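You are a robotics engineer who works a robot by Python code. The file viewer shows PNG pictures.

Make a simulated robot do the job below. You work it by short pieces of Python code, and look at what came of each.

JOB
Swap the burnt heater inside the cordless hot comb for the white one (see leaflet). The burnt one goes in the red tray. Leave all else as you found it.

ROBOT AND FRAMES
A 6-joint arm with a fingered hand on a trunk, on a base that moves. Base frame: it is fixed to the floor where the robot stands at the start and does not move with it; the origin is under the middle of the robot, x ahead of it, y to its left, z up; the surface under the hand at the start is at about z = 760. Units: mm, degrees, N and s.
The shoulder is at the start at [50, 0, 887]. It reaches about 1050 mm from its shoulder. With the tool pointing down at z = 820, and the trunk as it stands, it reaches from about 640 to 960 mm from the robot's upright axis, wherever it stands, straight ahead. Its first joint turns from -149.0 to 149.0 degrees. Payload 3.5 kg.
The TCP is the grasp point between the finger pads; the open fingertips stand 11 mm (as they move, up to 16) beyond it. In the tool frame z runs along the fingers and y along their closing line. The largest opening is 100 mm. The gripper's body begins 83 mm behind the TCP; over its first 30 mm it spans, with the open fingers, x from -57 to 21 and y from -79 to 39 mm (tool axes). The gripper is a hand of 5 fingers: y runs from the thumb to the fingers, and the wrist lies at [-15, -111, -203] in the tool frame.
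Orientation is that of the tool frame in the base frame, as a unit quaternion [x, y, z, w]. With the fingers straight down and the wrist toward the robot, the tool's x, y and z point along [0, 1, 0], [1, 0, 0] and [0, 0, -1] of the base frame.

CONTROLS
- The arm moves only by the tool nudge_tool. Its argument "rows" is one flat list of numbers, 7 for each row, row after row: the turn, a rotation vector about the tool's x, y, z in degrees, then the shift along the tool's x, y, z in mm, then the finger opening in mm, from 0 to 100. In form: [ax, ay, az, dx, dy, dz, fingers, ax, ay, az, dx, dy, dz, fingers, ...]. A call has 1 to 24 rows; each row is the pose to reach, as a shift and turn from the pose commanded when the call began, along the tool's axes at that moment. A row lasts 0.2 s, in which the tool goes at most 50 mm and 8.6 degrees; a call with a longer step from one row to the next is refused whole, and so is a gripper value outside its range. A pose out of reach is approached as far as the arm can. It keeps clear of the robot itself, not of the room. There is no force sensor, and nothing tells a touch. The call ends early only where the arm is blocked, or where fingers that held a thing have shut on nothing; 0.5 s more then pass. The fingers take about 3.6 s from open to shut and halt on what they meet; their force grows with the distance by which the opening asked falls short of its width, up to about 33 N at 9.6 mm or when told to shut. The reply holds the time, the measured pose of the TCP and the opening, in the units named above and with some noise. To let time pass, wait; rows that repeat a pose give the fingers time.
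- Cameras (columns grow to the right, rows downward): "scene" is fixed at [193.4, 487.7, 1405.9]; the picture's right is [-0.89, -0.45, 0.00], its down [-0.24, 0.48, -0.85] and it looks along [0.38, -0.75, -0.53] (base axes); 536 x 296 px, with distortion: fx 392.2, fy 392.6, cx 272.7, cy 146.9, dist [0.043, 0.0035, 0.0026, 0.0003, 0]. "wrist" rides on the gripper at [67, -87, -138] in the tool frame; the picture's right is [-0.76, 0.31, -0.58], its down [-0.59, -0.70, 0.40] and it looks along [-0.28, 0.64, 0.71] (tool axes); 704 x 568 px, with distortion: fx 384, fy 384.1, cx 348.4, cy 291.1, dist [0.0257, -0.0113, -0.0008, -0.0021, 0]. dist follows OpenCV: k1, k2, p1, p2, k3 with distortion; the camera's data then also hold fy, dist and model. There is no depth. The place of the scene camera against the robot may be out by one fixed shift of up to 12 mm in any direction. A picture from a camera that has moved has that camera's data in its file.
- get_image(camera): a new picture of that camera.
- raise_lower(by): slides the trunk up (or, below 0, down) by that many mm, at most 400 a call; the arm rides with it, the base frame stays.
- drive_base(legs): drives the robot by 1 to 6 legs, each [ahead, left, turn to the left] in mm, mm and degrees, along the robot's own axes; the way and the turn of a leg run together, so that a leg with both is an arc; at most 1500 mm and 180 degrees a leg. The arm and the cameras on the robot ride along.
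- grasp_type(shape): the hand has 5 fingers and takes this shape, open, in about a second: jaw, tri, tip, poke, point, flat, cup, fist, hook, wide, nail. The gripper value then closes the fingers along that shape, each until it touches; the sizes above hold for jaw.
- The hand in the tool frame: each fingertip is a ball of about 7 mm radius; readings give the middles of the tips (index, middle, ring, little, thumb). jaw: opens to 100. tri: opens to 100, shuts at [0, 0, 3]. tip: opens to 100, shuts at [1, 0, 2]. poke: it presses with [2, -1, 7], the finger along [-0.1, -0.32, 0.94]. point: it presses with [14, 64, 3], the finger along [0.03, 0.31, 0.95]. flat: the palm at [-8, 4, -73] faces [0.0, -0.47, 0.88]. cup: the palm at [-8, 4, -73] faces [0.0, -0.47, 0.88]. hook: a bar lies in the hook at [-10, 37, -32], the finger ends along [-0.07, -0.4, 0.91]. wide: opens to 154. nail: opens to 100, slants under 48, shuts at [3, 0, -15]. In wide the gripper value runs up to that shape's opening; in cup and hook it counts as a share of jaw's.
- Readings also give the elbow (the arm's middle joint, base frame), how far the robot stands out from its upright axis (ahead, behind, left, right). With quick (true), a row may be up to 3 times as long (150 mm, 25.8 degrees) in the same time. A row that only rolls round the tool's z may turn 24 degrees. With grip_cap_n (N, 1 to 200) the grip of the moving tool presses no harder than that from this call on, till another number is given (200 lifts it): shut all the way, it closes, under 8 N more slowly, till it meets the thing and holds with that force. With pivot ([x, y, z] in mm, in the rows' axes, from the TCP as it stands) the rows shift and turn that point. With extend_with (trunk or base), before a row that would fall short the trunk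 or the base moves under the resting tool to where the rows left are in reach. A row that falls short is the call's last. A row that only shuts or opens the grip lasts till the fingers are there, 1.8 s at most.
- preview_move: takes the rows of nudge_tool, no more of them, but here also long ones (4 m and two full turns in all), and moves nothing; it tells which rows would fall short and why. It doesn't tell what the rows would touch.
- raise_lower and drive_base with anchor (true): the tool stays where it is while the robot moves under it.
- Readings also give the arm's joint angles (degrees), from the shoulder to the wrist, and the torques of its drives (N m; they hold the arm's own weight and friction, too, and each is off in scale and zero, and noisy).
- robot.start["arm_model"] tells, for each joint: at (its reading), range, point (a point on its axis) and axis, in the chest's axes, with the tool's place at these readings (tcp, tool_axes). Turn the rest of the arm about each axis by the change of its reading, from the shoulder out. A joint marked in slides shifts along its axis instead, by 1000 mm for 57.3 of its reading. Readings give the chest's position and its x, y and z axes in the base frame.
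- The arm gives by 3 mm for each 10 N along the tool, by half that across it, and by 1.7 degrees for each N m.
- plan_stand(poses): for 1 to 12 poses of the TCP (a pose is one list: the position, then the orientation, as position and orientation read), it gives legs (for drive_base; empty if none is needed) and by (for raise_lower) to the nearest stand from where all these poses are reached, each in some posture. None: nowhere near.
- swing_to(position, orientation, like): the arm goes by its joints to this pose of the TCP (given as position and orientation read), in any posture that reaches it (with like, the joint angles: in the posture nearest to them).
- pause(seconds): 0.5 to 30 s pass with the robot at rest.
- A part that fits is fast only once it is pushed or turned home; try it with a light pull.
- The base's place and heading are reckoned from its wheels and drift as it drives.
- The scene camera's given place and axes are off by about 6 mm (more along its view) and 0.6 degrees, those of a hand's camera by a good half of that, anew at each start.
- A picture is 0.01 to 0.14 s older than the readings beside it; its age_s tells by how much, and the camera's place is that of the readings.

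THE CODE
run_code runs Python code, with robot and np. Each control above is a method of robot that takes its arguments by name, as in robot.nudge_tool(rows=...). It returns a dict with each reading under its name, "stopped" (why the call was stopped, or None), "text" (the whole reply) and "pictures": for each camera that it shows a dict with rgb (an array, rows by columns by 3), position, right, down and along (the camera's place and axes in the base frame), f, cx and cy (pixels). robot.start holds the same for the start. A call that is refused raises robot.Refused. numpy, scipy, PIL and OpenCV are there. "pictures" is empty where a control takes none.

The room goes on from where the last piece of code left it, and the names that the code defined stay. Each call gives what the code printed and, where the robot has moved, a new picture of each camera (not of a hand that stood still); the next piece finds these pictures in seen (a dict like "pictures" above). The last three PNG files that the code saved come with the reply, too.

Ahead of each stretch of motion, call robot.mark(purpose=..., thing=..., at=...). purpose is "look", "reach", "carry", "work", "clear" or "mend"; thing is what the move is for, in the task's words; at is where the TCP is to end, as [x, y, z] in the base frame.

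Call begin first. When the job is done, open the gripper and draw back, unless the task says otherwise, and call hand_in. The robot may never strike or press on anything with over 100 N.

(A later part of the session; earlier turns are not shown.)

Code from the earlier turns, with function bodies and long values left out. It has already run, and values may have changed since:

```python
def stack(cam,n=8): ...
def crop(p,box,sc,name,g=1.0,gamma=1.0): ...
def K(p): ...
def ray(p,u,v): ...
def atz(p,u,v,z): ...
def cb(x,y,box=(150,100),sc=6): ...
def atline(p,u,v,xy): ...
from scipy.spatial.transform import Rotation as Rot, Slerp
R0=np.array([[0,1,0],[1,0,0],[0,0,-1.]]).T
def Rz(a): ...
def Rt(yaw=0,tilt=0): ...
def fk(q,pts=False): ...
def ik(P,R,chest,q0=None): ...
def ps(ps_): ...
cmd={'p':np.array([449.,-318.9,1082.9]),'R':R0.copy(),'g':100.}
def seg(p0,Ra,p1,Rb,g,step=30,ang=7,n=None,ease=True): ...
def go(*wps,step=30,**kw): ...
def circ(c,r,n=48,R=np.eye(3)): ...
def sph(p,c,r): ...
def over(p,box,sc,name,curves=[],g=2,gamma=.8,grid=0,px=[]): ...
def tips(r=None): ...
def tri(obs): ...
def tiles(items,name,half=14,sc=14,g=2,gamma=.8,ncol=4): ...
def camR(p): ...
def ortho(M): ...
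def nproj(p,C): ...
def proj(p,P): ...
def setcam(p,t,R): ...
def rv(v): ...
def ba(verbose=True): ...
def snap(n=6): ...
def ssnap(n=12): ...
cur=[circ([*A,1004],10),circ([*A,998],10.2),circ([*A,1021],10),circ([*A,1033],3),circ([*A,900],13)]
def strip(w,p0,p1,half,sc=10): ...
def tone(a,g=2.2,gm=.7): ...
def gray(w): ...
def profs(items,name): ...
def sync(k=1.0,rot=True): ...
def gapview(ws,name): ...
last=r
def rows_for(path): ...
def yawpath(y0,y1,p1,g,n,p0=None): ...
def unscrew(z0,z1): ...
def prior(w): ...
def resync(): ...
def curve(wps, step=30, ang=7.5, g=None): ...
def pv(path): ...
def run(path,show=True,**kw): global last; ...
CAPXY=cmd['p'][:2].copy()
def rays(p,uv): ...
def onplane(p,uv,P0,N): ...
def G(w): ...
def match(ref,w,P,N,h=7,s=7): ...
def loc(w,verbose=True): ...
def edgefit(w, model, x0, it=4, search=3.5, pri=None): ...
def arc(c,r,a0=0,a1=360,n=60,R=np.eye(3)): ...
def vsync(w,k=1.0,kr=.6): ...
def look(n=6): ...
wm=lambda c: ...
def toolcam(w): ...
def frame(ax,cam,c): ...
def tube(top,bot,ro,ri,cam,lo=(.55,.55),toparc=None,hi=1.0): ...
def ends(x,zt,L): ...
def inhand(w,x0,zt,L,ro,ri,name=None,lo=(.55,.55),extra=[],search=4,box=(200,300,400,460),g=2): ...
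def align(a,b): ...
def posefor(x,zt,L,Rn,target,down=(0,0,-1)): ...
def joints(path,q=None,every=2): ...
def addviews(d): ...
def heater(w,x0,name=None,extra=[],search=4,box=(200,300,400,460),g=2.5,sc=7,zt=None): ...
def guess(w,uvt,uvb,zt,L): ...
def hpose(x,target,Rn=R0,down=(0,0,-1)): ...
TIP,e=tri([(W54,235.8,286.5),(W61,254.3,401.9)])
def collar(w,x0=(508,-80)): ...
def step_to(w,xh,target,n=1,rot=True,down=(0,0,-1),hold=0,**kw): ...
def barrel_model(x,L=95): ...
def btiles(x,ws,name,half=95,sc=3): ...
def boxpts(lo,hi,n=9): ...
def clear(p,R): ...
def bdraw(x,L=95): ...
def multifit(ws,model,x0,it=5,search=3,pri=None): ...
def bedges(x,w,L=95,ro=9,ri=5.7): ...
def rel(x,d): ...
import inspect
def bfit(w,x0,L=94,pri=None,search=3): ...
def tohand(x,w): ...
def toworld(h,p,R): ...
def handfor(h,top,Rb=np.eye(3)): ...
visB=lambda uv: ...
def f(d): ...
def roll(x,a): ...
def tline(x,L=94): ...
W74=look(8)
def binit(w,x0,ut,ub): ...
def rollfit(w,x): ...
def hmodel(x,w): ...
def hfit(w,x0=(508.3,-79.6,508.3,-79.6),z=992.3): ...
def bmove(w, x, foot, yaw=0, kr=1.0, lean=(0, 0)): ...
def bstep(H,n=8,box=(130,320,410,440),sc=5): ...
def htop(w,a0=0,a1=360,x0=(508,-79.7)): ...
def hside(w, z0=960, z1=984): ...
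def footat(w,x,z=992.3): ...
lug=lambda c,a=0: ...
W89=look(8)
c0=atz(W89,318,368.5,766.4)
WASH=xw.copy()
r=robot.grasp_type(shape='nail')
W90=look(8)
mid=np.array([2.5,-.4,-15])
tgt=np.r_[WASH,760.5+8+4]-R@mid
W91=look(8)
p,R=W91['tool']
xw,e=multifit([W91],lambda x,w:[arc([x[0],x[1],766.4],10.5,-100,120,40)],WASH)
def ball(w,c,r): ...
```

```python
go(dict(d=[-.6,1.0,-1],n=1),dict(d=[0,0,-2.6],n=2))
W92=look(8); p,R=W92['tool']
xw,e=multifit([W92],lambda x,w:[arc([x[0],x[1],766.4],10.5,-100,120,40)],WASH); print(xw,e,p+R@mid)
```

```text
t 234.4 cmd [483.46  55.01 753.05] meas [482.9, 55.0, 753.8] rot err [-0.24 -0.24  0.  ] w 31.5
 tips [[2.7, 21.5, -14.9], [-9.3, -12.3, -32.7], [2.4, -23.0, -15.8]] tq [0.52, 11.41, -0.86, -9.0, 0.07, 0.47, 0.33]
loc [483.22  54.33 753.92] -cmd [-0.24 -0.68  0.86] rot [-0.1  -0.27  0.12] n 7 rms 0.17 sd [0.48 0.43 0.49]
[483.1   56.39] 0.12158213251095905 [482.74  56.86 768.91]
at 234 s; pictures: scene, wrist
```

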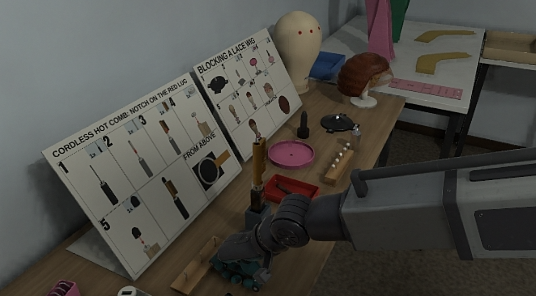

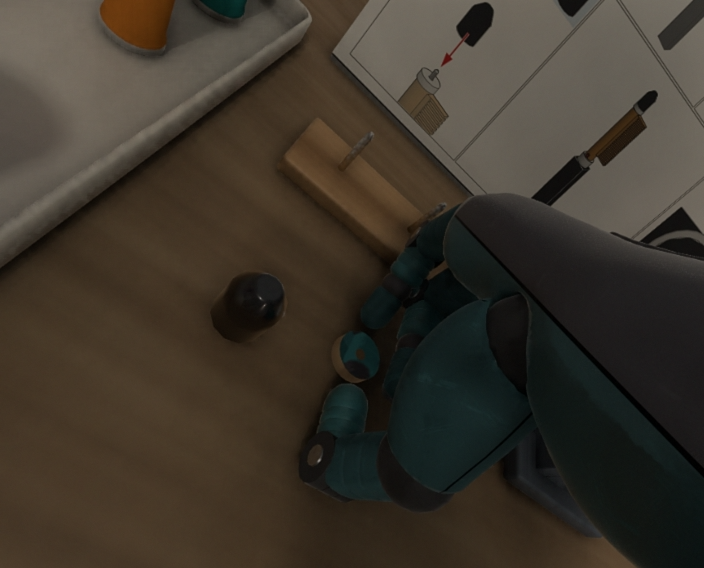

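```python
go(dict(g=0,n=2),grip_cap_n=5)
W93=look(8); p,R=W93['tool']
xw,e=multifit([W93],lambda x,w:[arc([x[0],x[1],766.4],10.5,-100,120,40)],WASH); print(xw,e,p+R@mid)
over(W93,(300,280,420,440),7,'b.png',wm([xw[0],xw[1],766.4]),g=2.3,grid=20)
```

```text
t 236.3 cmd [483.46  55.01 753.05] meas [481.8, 54.2, 754.0] rot err [-0.16 -0.16  0.  ] w 14.5
 tips [[4.2, 14.9, -15.2], [-7.7, -16.1, -41.9], [3.2, -15.4, -15.4]] tq [-0.49, 12.54, -1.0, -8.46, 0.12, 0.78, 0.41]
loc [482.93  53.78 753.46] -cmd [-0.53 -1.23  0.41] rot [-0.08 -0.14  0.08] n 7 rms 0.14 sd [0.45 0.41 0.46]
[482.26  56.66] 0.21155997814405997 [482.49  56.3  768.46]
at 236 s; pictures: scene, wrist, b.png
```

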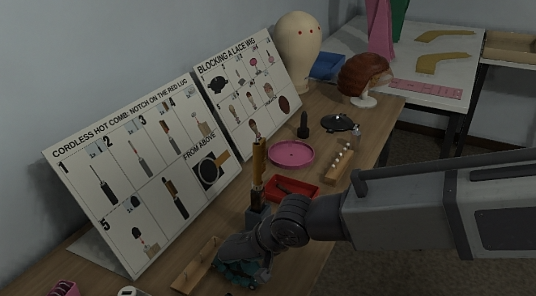

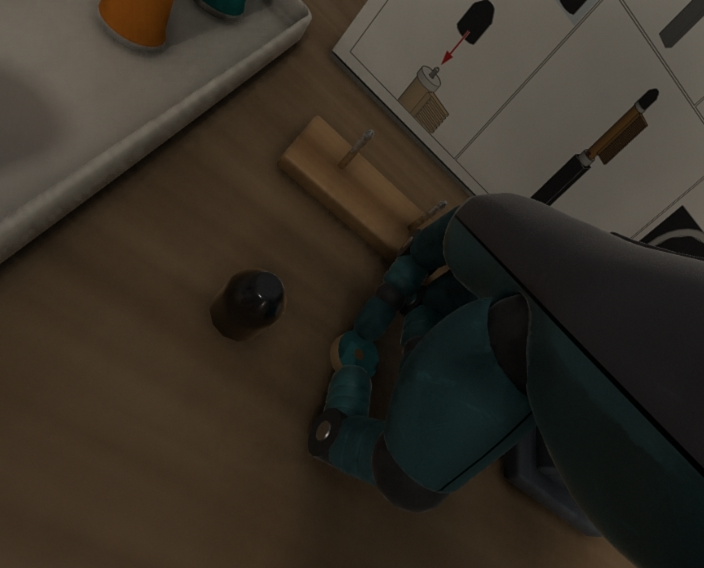

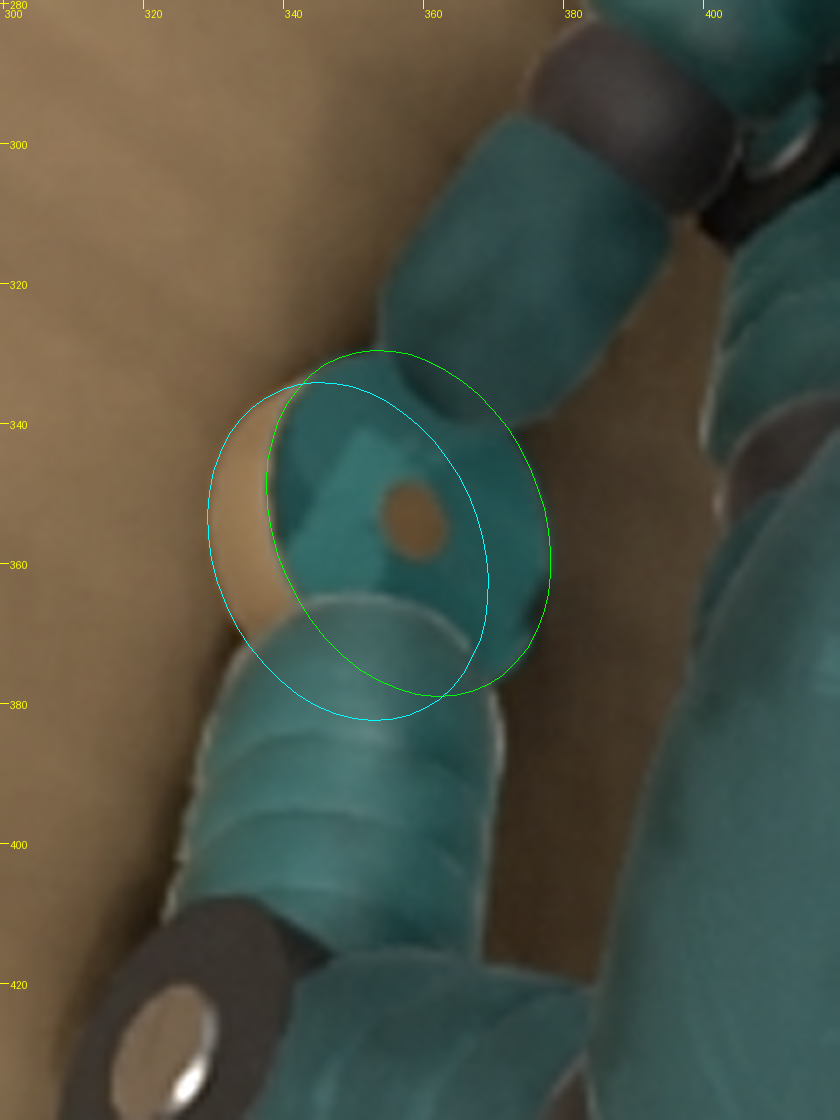

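```python
xh,e=multifit([W93],lambda x,w:[arc([x[0],x[1],766.4],x[2],0,360,40)],[*xw,2.3]); print(xh,e)
p,R=W93['tool']; cw=R.T@(np.r_[xh[:2],766.4]-p); print(cw)
robot.mark(purpose='carry',thing='washer',at=[508.5,-82.5,992.5])
go(dict(d=[0,0,16],n=3))
W94=look(8); p,R=W94['tool']
over(W94,(300,280,420,440),7,'b.png',wm(p+R@cw)+[arc(p+R@cw,2.3)],g=2.3,grid=20)
```

```text
[482.2  56.6   2.4] 0.1071158553054612
[  2.8   -0.69 -12.94]
t 237.4 cmd [483.46  55.01 769.05] meas [481.5, 55.6, 768.9] rot err [-0.16 -0.16  0.  ] w 12.8
 tips [[2.7, 13.1, -15.1], [-8.1, -15.7, -45.8], [3.3, -14.1, -15.2]] tq [-0.3, 13.13, -1.13, -9.08, 0.09, 1.02, 0.41]
loc [482.42  55.02 769.17] -cmd [-1.03  0.01  0.11] rot [-0.08 -0.18  0.05] n 8 rms 0.11 sd [0.43 0.41 0.52]
at 237 s; pictures: scene, wrist, b.png
```

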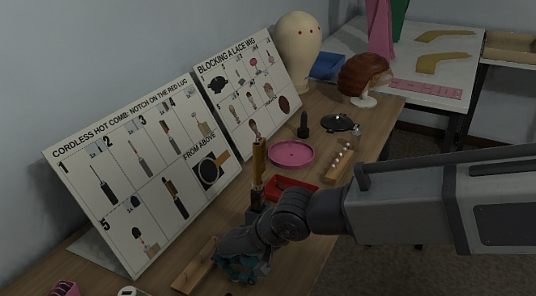

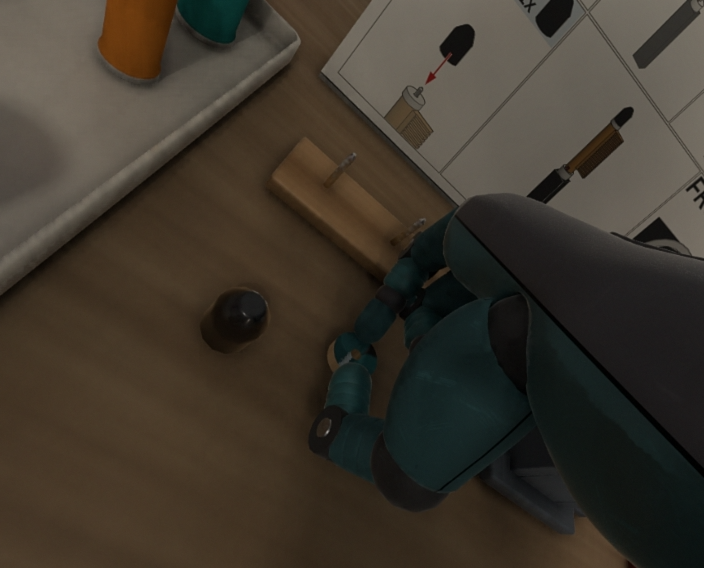

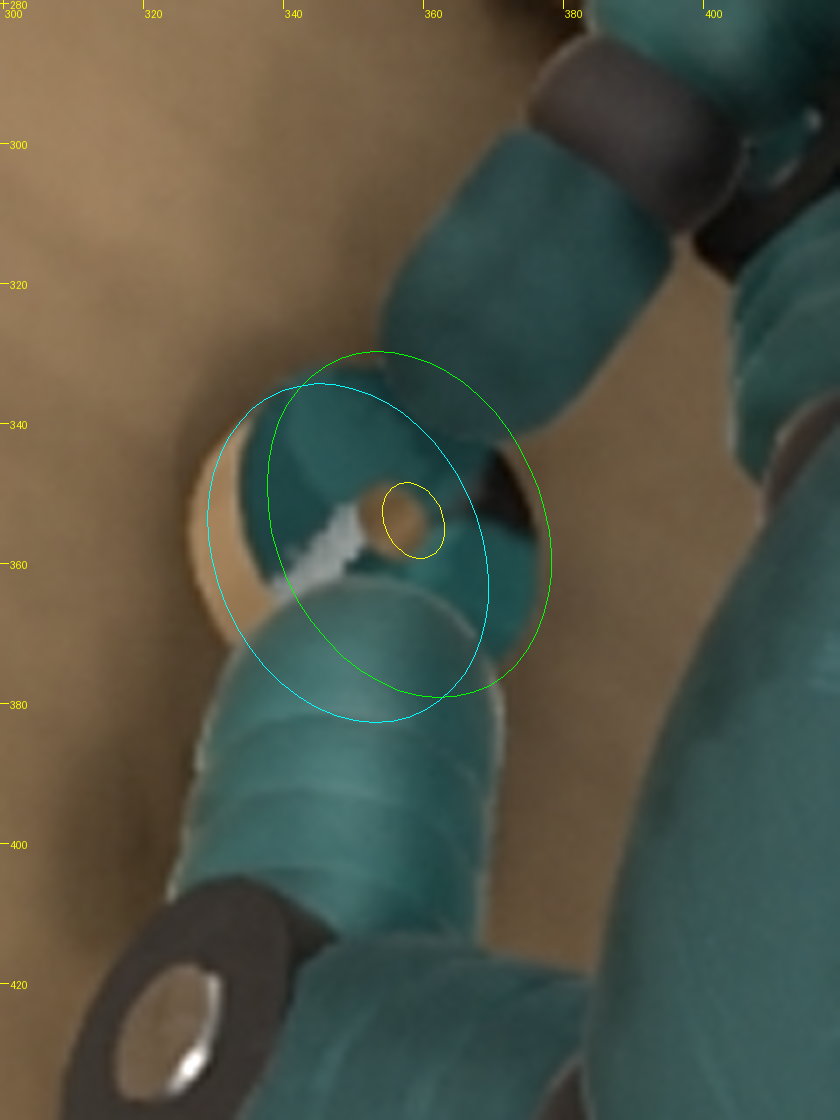

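```python
def wpose(x):
    F=rv([x[3],x[4],0]); return x[:3],F
def wedges(x,w,r=10.5,rh=2.35,th=6.2):
    c,F=wpose(x)
    return [arc(c,r,25,140,40,F),arc(c,r,-125,-40,30,F),arc(c,rh,0,360,30,F),arc(c-F[:,2]*th,r,60,150,30,F)]
def wdraw(x):
    c,F=wpose(x); return [arc(c,10.5,R=F),arc(c-F[:,2]*6.2,10.5,R=F),arc(c,2.35,R=F)]
def wfit(w,x0,cprior,wt=.5):
    x,e=multifit([w],wedges,x0,it=6,search=2.5,pri=lambda x:wt*(x[:3]-cprior))
    p,R=w['tool']; print('washer',x,'res %.2f'%e,'in hand',R.T@(x[:3]-p)); return x
x93=wfit(W93,np.r_[xh[:2],766.4,0,0],np.r_[xh[:2],766.4])
p,R=W94['tool']; c=p+R@(cw+[.7,0,1.3])
x94=wfit(W94,np.r_[c,-8,0],c)
over(W94,(310,310,400,400),9,'b.png',wdraw(x94),g=2.3,grid=20)
r=robot.pause(seconds=2); print(r['gripper_width'],r['fingertips'])
W95=look(8); x95=wfit(W95,x94,c)
over(W95,(310,310,400,400),9,'c.png',wdraw(x94),g=2.3,grid=20)
```

```text
washer [482.51  56.39 766.03   0.3   -0.22] res 0.10 in hand [  2.59  -0.39 -12.57]
washer [483.    57.5  778.83  -8.1    2.92] res 0.10 in hand [ 2.46  0.61 -9.66]
12.8 [[2.7, 13.1, -15.1], [-8.1, -15.7, -45.8], [-23.0, -20.8, -51.6], [-32.6, -16.7, -60.5], [3.3, -14.1, -15.2]]
loc [482.32  55.   768.79] -cmd [-1.13 -0.02 -0.27] rot [-0.09 -0.15  0.05] n 8 rms 0.13 sd [0.43 0.41 0.51]
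washer [482.89  57.49 778.46  -8.21   3.03] res 0.10 in hand [ 2.47  0.59 -9.68]
at 239 s; pictures: scene, wrist, b.png, c.png
```

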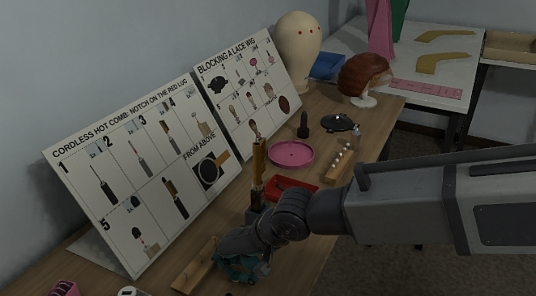

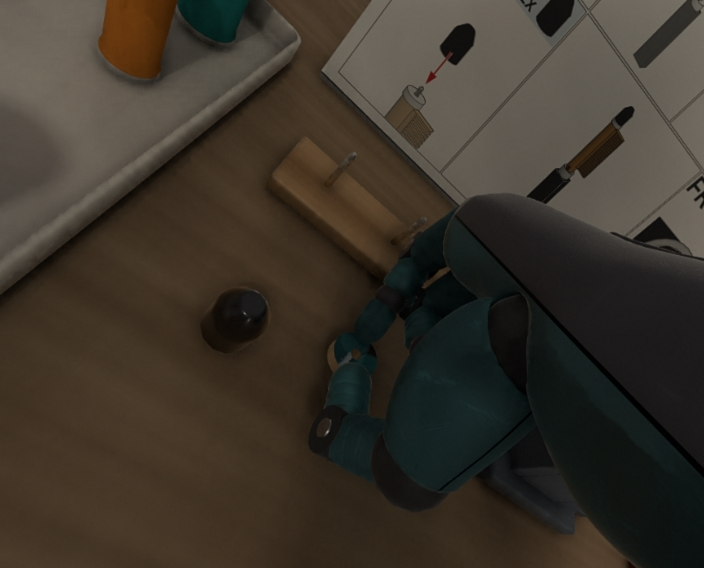

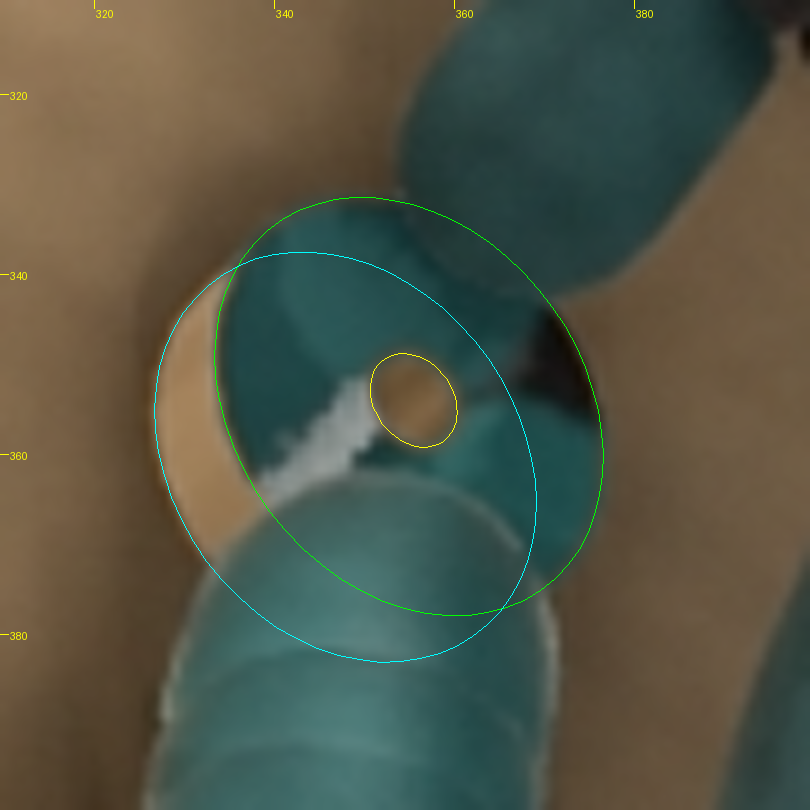

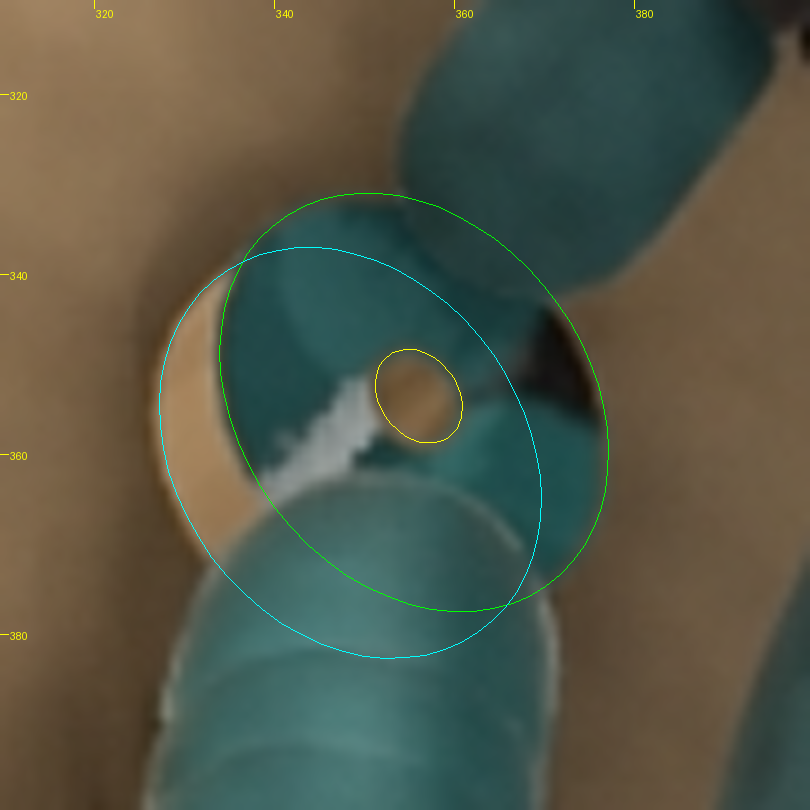

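```python
p,R=W95['tool']; x95=wfit(W95,x95,p+R@[3.3,-.55,-11.4],wt=6)
CW=R.T@(x95[:3]-p); NW=R.T@wpose(x95)[1][:,2]
RWs=wpose(x95)[1].T@R; print(np.degrees(Rot.from_matrix(RWs@R0.T).as_rotvec()))
pW=np.array([508.1,-79.7,1012.8+6.2+16])-RWs@CW; print(pW)
sl=Slerp([0,1],Rot.from_matrix([cmd['R'],RWs]))
path=curve([([484,53,800],sl(.1).as_matrix()),([492,25,960],sl(.7).as_matrix()),([498,0,1020],RWs),([505,-50,1028],RWs),(pW,RWs)],step=22,g=0)
path=[(cmd['p']+[0,0,8],cmd['R'],0)]+path; path[-1:]=[((path[-2][0]*.3+pW*.7),RWs,0),(pW,RWs,0)]
print([(int(q[2]),float(clear(q,R)[0])) for q,R,g in path]); t=pv(path); print(t)
```

```text
washer [482.83  57.52 778.54  -8.21   3.04] res 0.10 in hand [ 2.51  0.53 -9.75]
[ 8.11 -3.2   0.04]
[ 508.12  -80.81 1024.98]
[(777, 56.6), (790, 54.3), (811, 51.7), (832, 49.2), (854, 50.1), (875, 47.3), (896, 48.5), (917, 44.0), (937, 40.0), (958, 39.8), (980, 35.7), (1004, 33.4), (1019, 36.4), (1024, 36.7), (1027, 20.5), (1027, 1.3), (1025, 0.7), (1024, 0.5)]
every row is in reach
at 239 s; pictures: scene, wrist
```

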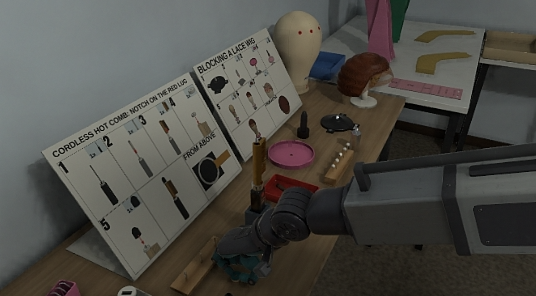

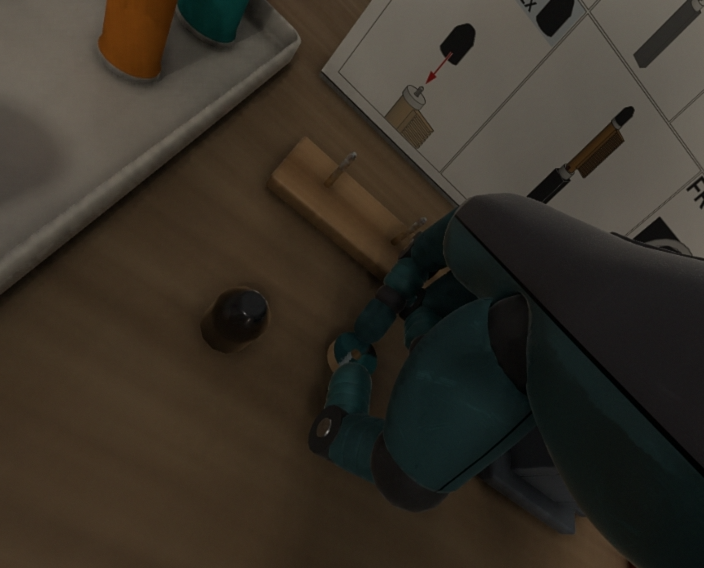

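```python
run(path)
W96=look(12); p,R=W96['tool']
x96=wfit(W96,np.r_[p+R@CW,0,0],p+R@CW)
over(W96,(280,310,400,420),9,'b.png',wdraw(x96)+[np.array([TIP]),arc([508.1,-79.7,999],9)],g=2,grid=20)
S=ssnap(20); over(S,(235,110,280,160),18,'s.png',wdraw(x96)[:2]+[np.array([TIP]),arc([508.1,-79.7,999],9)],g=2,grid=10)
```

```text
t 243.9 cmd [ 508.12  -80.81 1024.98] meas [508.0, -81.7, 1026.9] rot err [-0.09  0.05 -0.12] w 12.0
 tips [[3.4, 14.1, -14.4], [-8.1, -15.7, -45.8], [1.5, -14.4, -15.0]] tq [-0.44, 14.63, -1.02, 0.41, 0.38, 0.97, 0.46]
loc [ 508.7   -82.01 1026.86] -cmd [ 0.58 -1.21  1.88] rot [-0.16  0.05 -0.12] n 41 rms 0.08 sd [0.19 0.17 0.22]
washer [ 508.91  -81.59 1036.55   -1.13    0.25] res 0.18 in hand [ 1.76  0.74 -9.51]
at 244 s; pictures: scene, wrist, b.png, s.png
```

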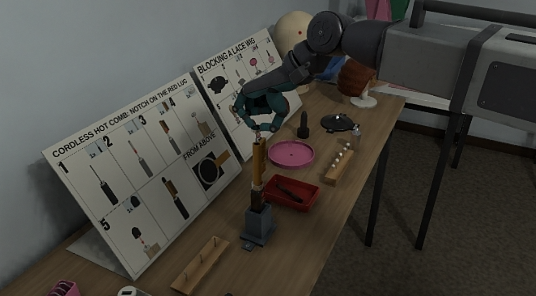

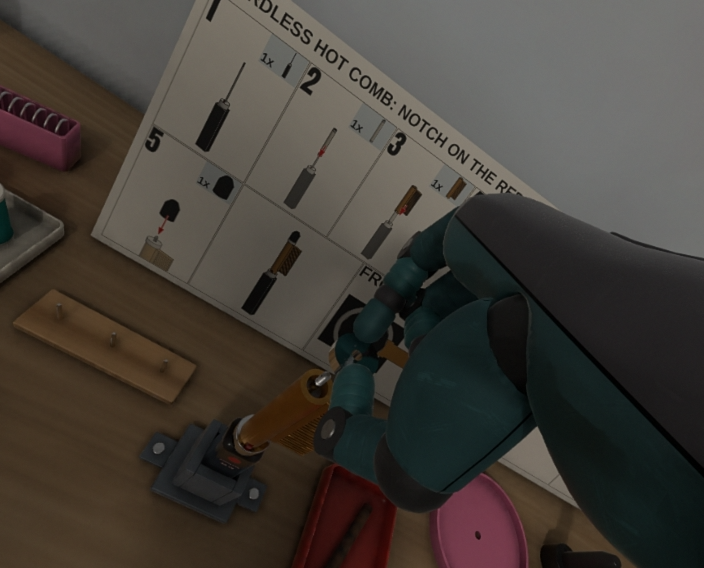

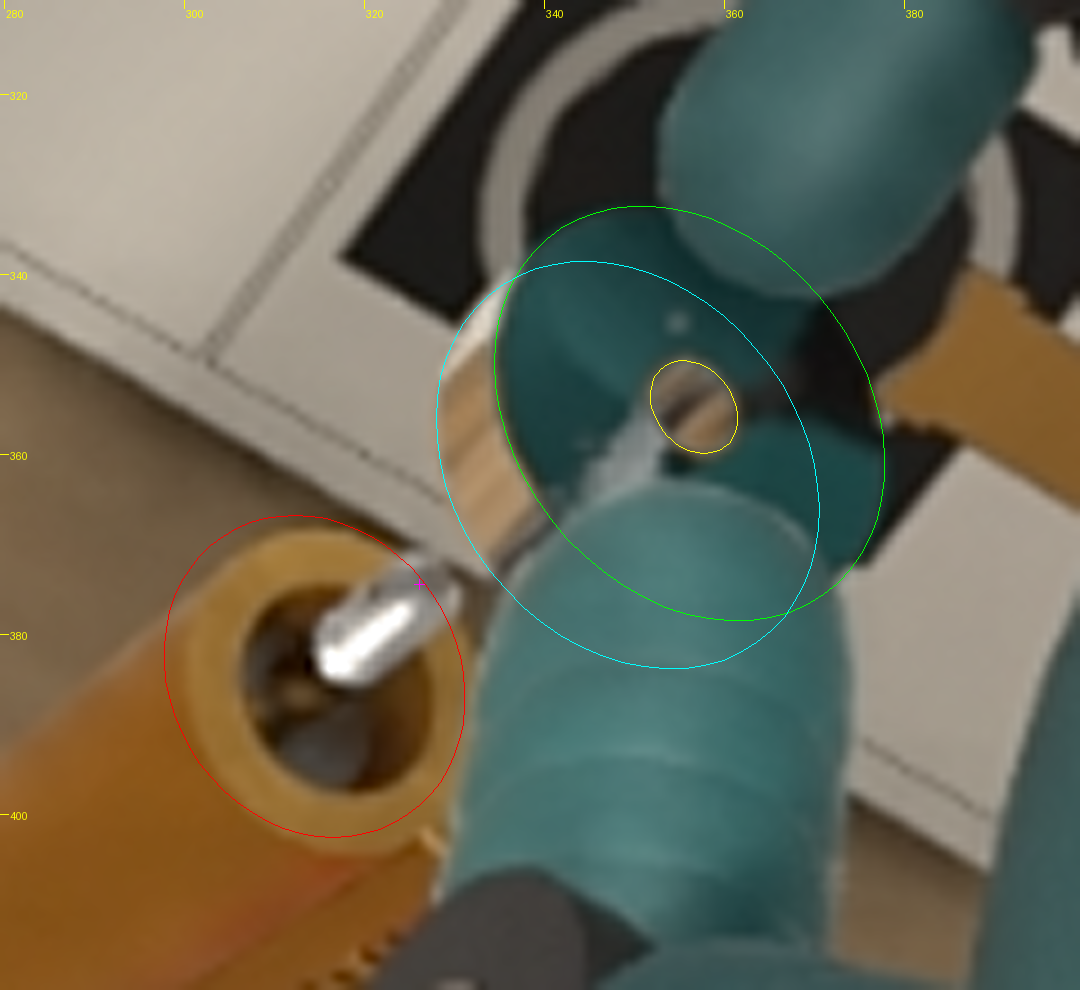

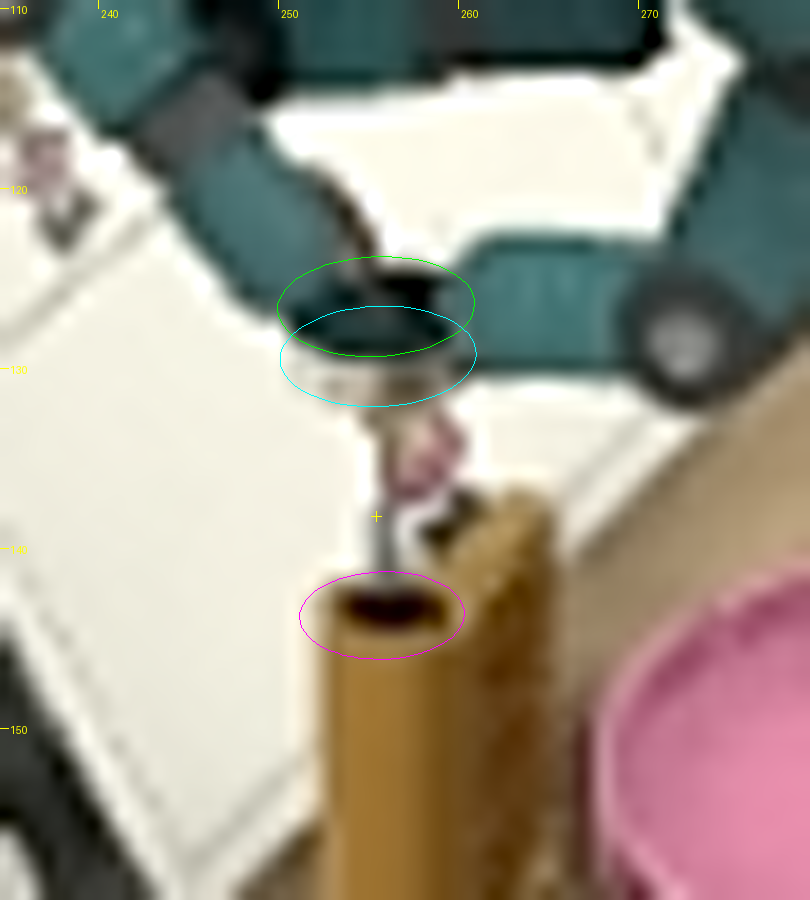

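```python
def rodm(x,w):
    t=tube(np.r_[x[:2],1011.6],np.r_[x[:2],1003],x[2],1,w['position'],lo=(0,0))
    F=frame(np.array([0,0,-1.]),w['position'],np.r_[x[:2],1011.6])
    return [t[2],t[3],arc(np.r_[x[:2],1011.6],x[2],100,260,20,F)]
xr,e=multifit([W96],rodm,[508.1,-79.8,2.0],search=1.5); print(xr,e)
xb,e=multifit([W96],lambda x,w:[arc([x[0],x[1],999],x[2],0,360,50)],[507.3,-80.8,5.77],search=2); print(xb,e)
over(W96,(295,360,345,410),18,'b.png',rodm(xr,W96)+[arc(np.r_[xb[:2],999],xb[2]),arc(np.r_[xr[:2],1003],xr[2])],g=2,grid=10)
for w in (W74,):
    x_,e=multifit([{k:v for k,v in w.items() if k!='vis'}],rodm,[508.1,-80.2,2.0],search=2); print(x_,e)
over(W74,(175,365,215,390),20,'c.png',rodm(x_,W74)+[arc(np.r_[x_[:2],1003],x_[2])],g=2,grid=10)
```

```text
[508.5  -79.93   2.12] 0.1042050262636525
[507.92 -81.1    5.86] 0.1018401336883924
[507.63 -78.76   1.8 ] 0.12756672593700835
at 244 s; pictures: b.png, c.png
```

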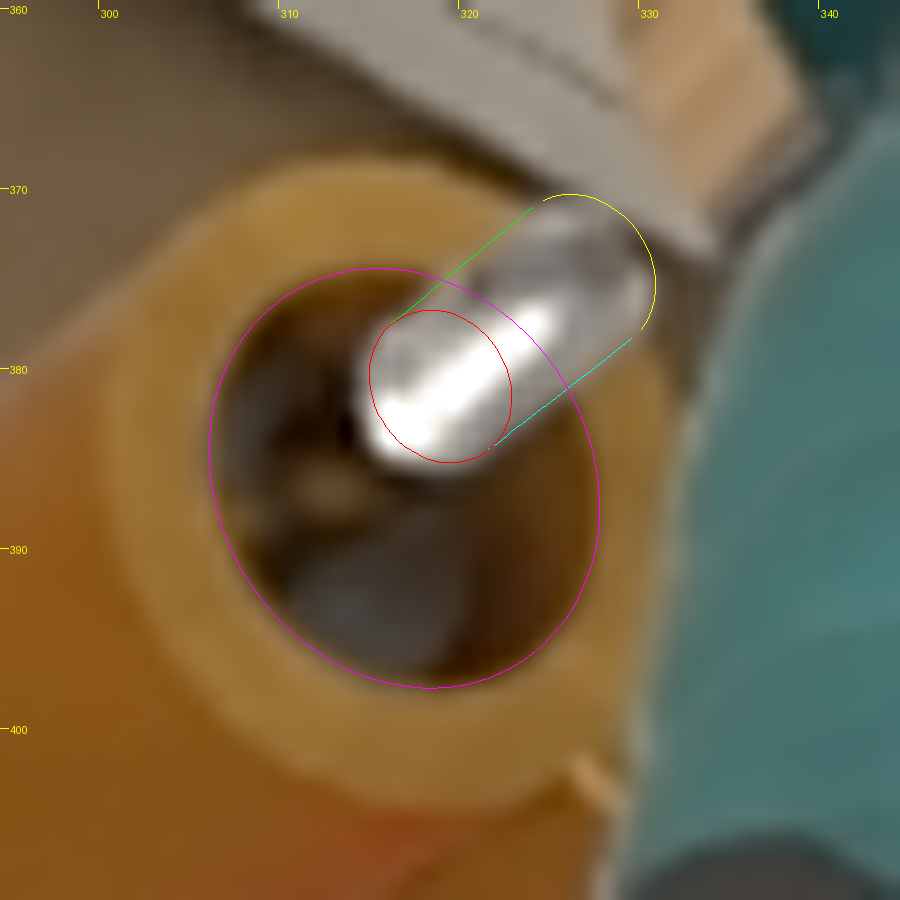

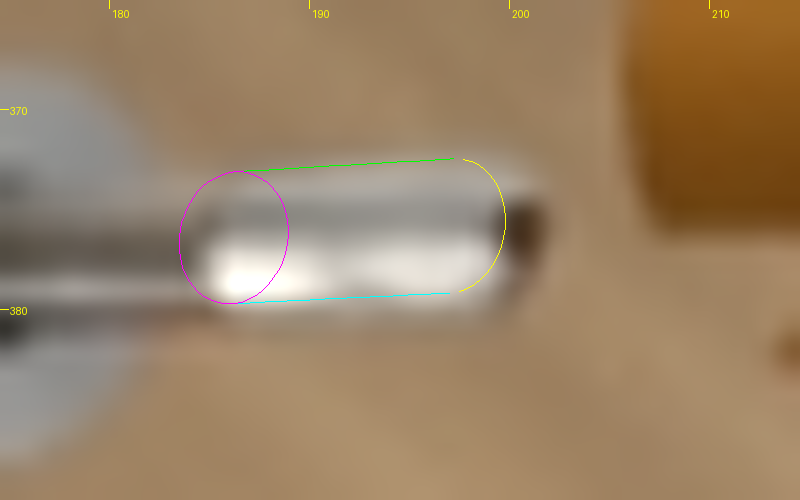

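```python
ROD=np.array([508.3,-79.8,1012.8])
def wbot(w,x,t=-1.2):
    c,F=wpose(x); d=c-w['position']; d/=np.linalg.norm(d); return c+t*d-6.2*F[:,2]
def wstep(wp,xp):
    w=look(10); pp,Rp=wp['tool']; p,R=w['tool']; c=p+R@Rp.T@(xp[:3]-pp)
    x=wfit(w,np.r_[c,xp[3:]],c); print('bottom',wbot(w,x))
    over(w,(300,320,390,410),9,'b.png',wdraw(x)+[np.array([ROD])],g=2,grid=20); return w,x
b=wbot(W96,x96); print(b)
go(dict(d=ROD+[0,0,2.2]-b,n=4))
W97,x97=wstep(W96,x96)
```

```text
[ 508.21  -81.37 1031.28]
t 245.2 cmd [ 508.21  -79.24 1008.69] meas [508.2, -79.4, 1010.4] rot err [-0.09  0.05 -0.12] w 11.9
 tips [[3.4, 14.1, -14.4], [-8.1, -15.7, -45.8], [3.2, -13.7, -15.2]] tq [0.39, 14.32, -1.13, -0.6, 0.39, 0.88, 0.38]
loc [ 508.65  -79.72 1010.01] -cmd [ 0.44 -0.48  1.31] rot [-0.13  0.04 -0.12] n 41 rms 0.06 sd [0.16 0.15 0.21]
washer [ 509.47  -78.79 1019.17   -1.76    1.68] res 0.13 in hand [ 2.19  1.32 -8.89]
bottom [ 508.61  -78.64 1013.91]
at 245 s; pictures: scene, wrist, b.png
```

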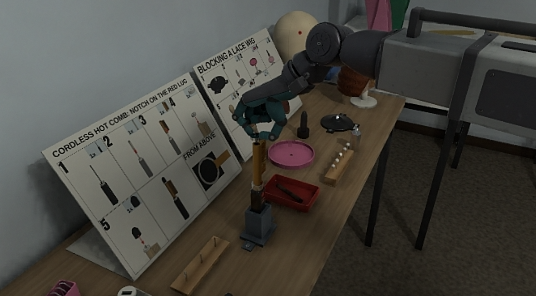

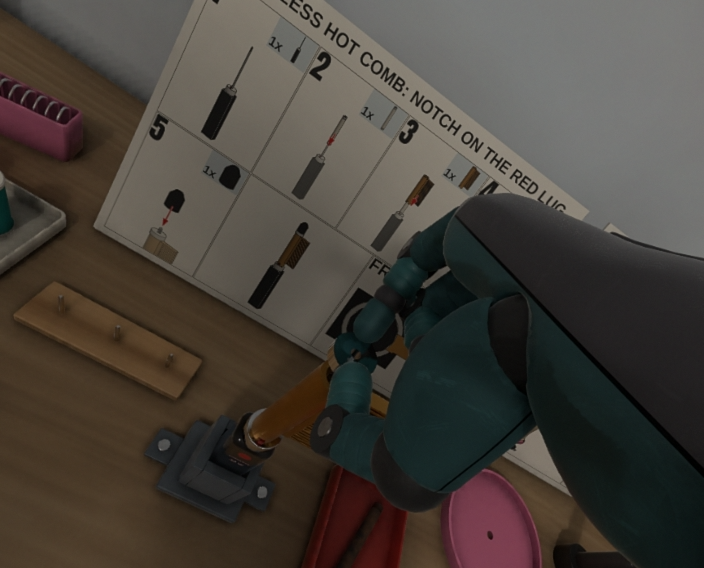

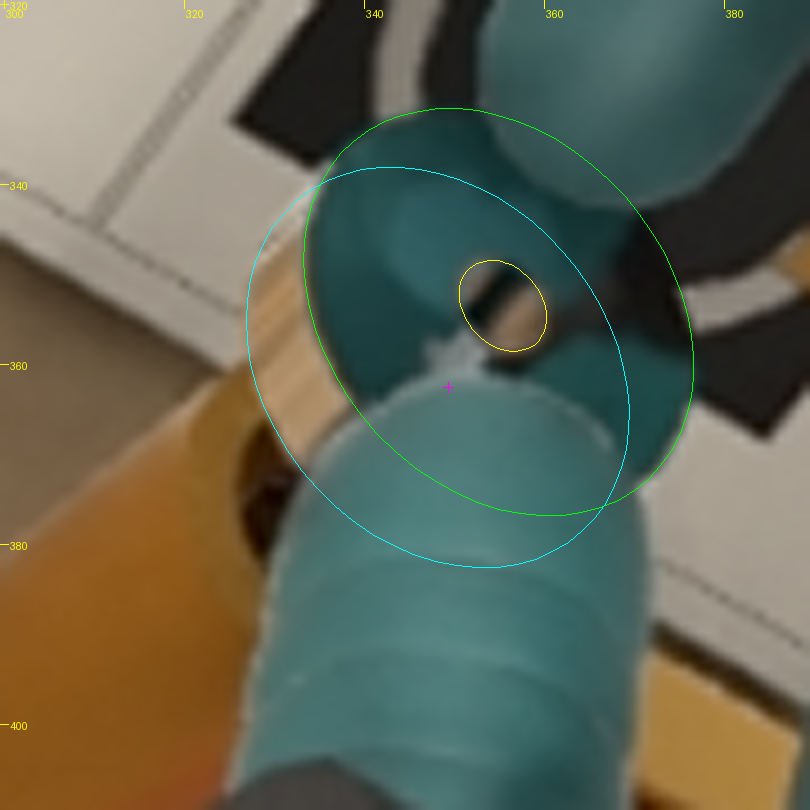

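```python
go(dict(d=[0,-1.35,-.5],n=1),dict(d=[0,0,-2.2],n=2))
W98,x98=wstep(W97,x97)
```

```text
t 246.1 cmd [ 508.21  -80.59 1005.99] meas [507.0, -79.7, 1006.3] rot err [-0.09  0.05 -0.12] w 11.9
 tips [[3.4, 14.1, -14.4], [-8.1, -15.7, -45.8], [3.2, -13.7, -15.2]] tq [-0.46, 13.97, -0.96, -0.27, 0.41, 0.97, 0.41]
loc [ 507.63  -80.43 1007.17] -cmd [-0.58  0.16  1.18] rot [-0.16  0.02 -0.13] n 41 rms 0.06 sd [0.16 0.15 0.2 ]
washer [ 508.51  -79.45 1016.32   -2.19    2.66] res 0.11 in hand [ 2.23  1.38 -8.86]
bottom [ 507.54  -79.35 1011.06]
at 246 s; pictures: scene, wrist, b.png
```

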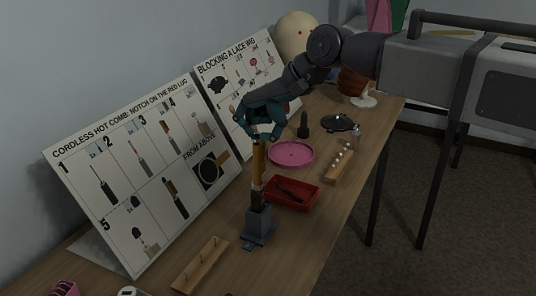

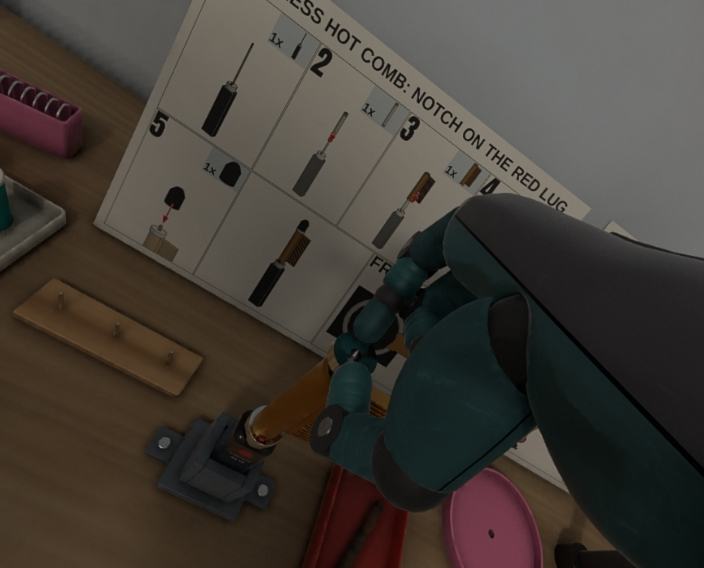

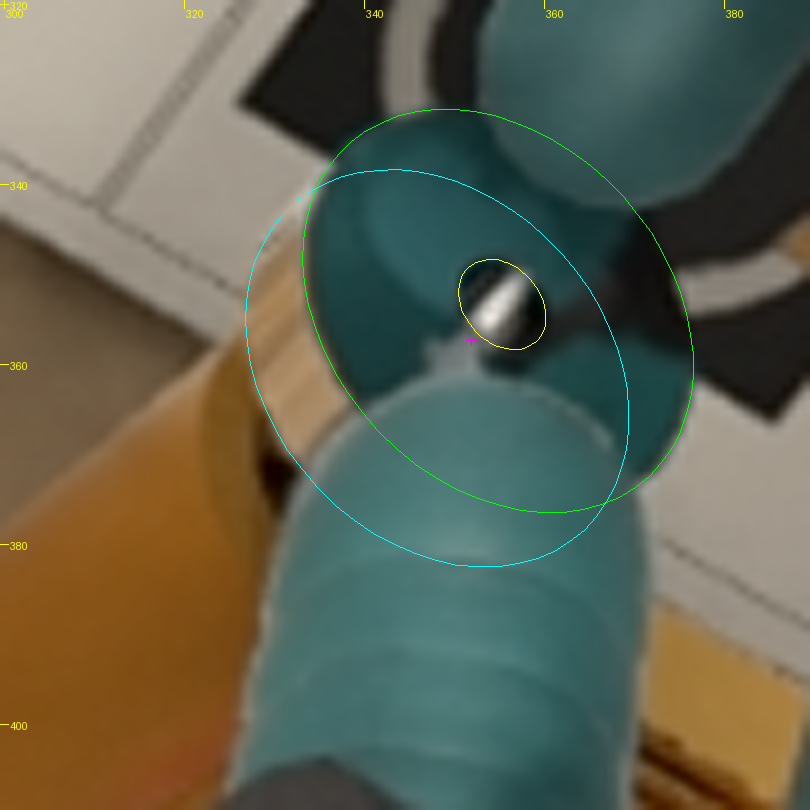

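```python
go(dict(d=[.4,-.3,-3.5],n=3))
W99,x99=wstep(W98,x98)
```

```text
t 246.8 cmd [ 508.61  -80.89 1002.49] meas [508.7, -80.9, 1003.6] rot err [-0.09  0.05 -0.12] w 11.9
 tips [[3.4, 14.1, -14.4], [-8.1, -15.7, -45.8], [3.2, -13.7, -15.2]] tq [-0.26, 14.22, -1.12, -0.86, 0.37, 1.08, 0.39]
loc [ 508.65  -81.37 1004.52] -cmd [ 0.04 -0.48  2.02] rot [-0.14  0.03 -0.12] n 41 rms 0.06 sd [0.16 0.15 0.2 ]
washer [ 509.49  -80.39 1013.67   -1.35    1.83] res 0.11 in hand [ 2.23  1.34 -8.87]
bottom [ 508.62  -80.2  1008.41]
at 247 s; pictures: scene, wrist, b.png
```

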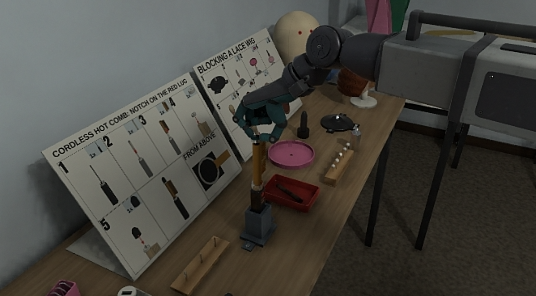

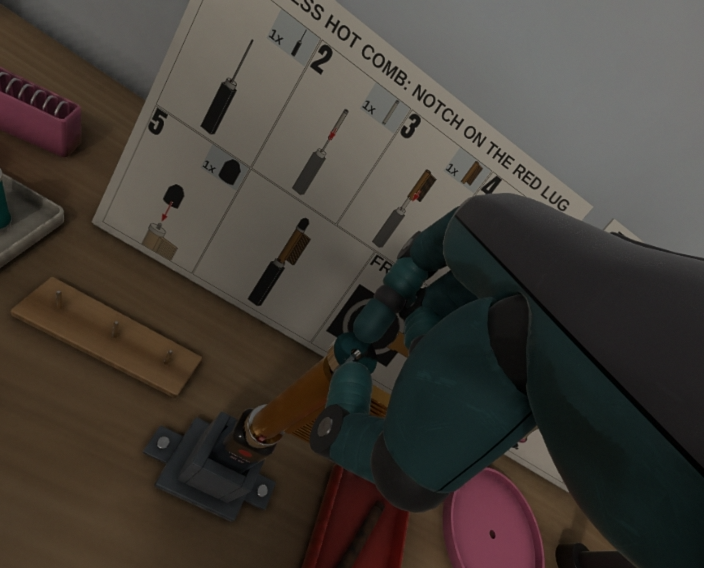

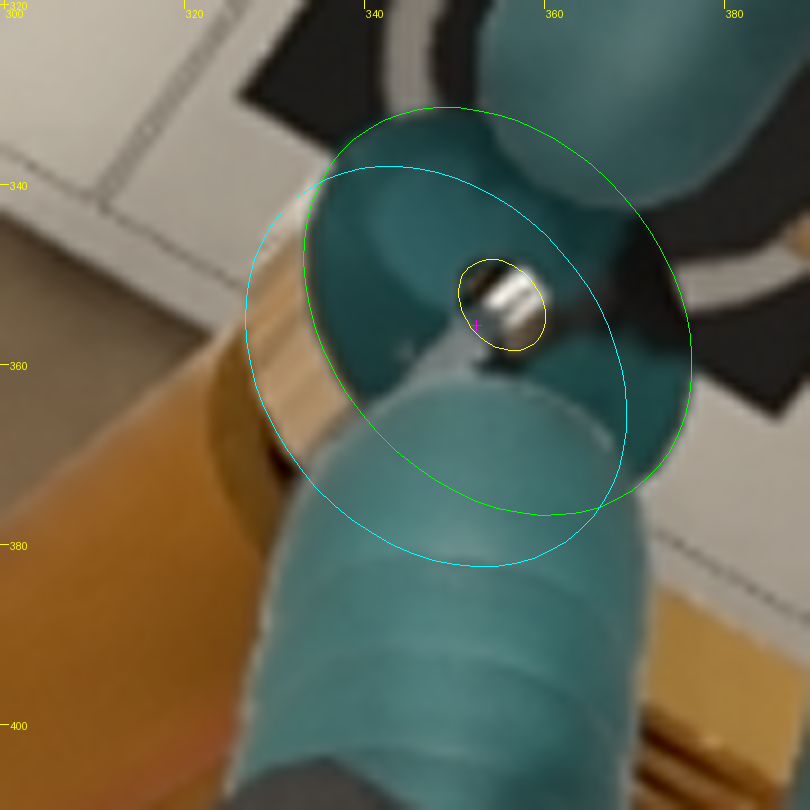

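```python
go(dict(d=[0,.3,-9.6],n=4))
W100,x100=wstep(W99,x99)
```

```text
t 248.1 cmd [508.61 -80.59 992.89] meas [508.3, -80.6, 995.2] rot err [-0.08 -0.12 -0.05] w 11.9
 tips [[4.2, 12.8, -14.6], [-8.0, -15.1, -47.2], [2.7, -15.2, -14.6]] tq [-0.61, 11.73, -0.96, -0.66, -0.01, 0.33, 0.37]
loc [508.31 -81.5  995.75] -cmd [-0.29 -0.91  2.85] rot [-0.1  -0.04 -0.12] n 42 rms 0.07 sd [0.14 0.14 0.2 ]
washer [ 508.26  -80.47 1005.1     1.98   -0.11] res 0.18 in hand [ 2.32  0.47 -9.11]
bottom [507.6  -79.92 999.84]
at 248 s; pictures: scene, wrist, b.png
```

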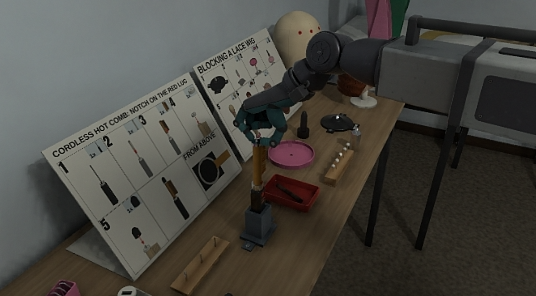

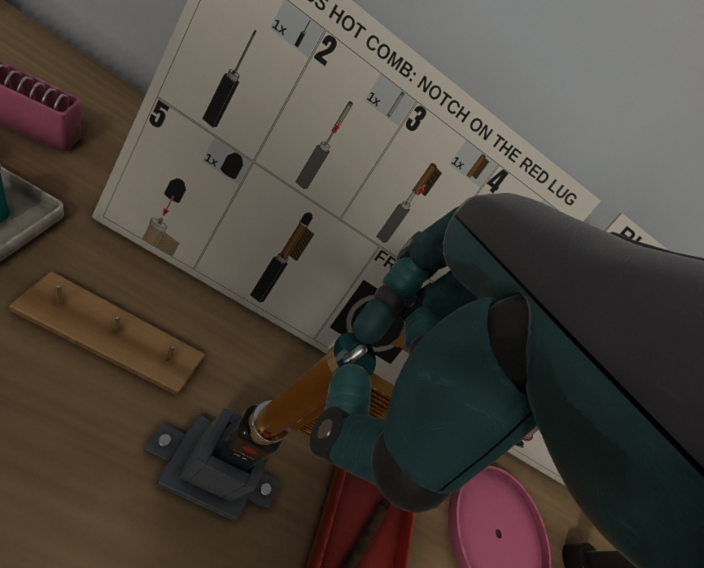

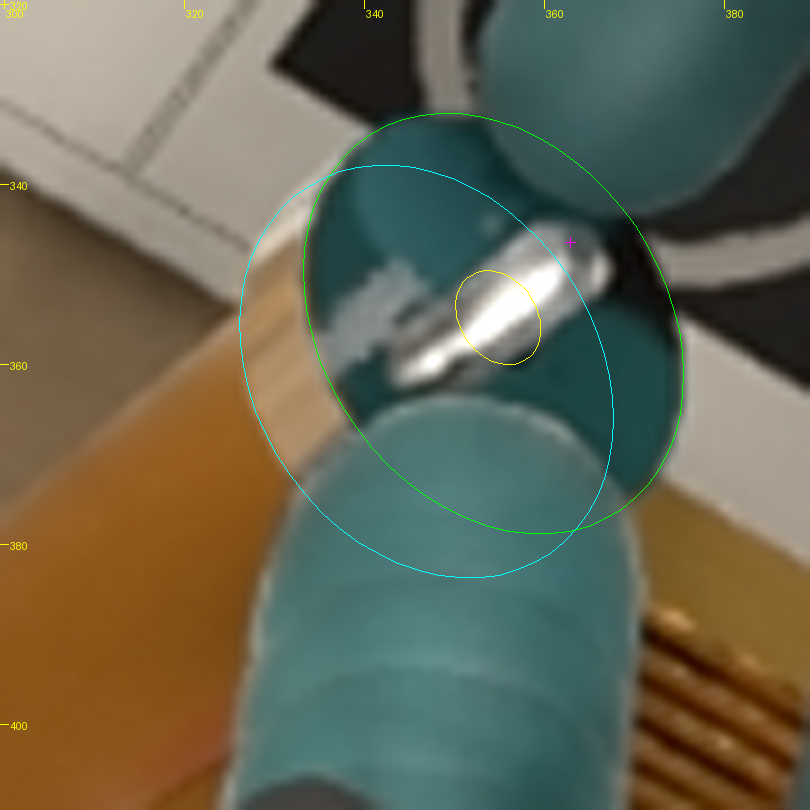

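```python
robot.mark(purpose='clear',thing='washer',at=[503,-35,1032])
go(dict(d=[0,0,2],g=31,n=1),dict(g=31,n=1))
assert last['gripper_width']>24
run(curve([(cmd['p']+[0,0,22],cmd['R']),([503,-35,1032],R0)],step=20,ang=5))
r=robot.grasp_type(shape='tri'); cmd['g']=100
robot.mark(purpose='reach',thing='cap',at=[469.7,106.4,773])
path=curve([([490,40,1000],R0),([474,98,900],R0),([469.7,106.4,830],R0),([469.7,106.4,806],R0)],step=26,g=34)
print([float(clear(q,R)[0]) for q,R,g in path])
run(path,grip_cap_n=12)
W101=look(8)
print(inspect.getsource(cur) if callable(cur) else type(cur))
capm=lambda c,F=np.eye(3):[arc(np.array(c,float),10,R=F),arc(c+F[:,2]*18,10,R=F),arc(c+F[:,2]*30,3,R=F)]
over(W101,(240,300,400,440),7,'b.png',capm(np.r_[CAPXY[:2],761]),g=2.5,grid=20)
S=ssnap(20); over(S,(235,125,280,195),14,'s.png',[],g=2,grid=10)
```

```text
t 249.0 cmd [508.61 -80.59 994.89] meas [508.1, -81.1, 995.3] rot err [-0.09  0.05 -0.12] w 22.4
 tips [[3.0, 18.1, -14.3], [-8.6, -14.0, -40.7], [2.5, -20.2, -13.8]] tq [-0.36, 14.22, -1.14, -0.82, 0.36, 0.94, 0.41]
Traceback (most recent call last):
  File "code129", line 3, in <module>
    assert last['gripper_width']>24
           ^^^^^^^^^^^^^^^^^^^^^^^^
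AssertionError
at 249 s; pictures: scene, wrist
```

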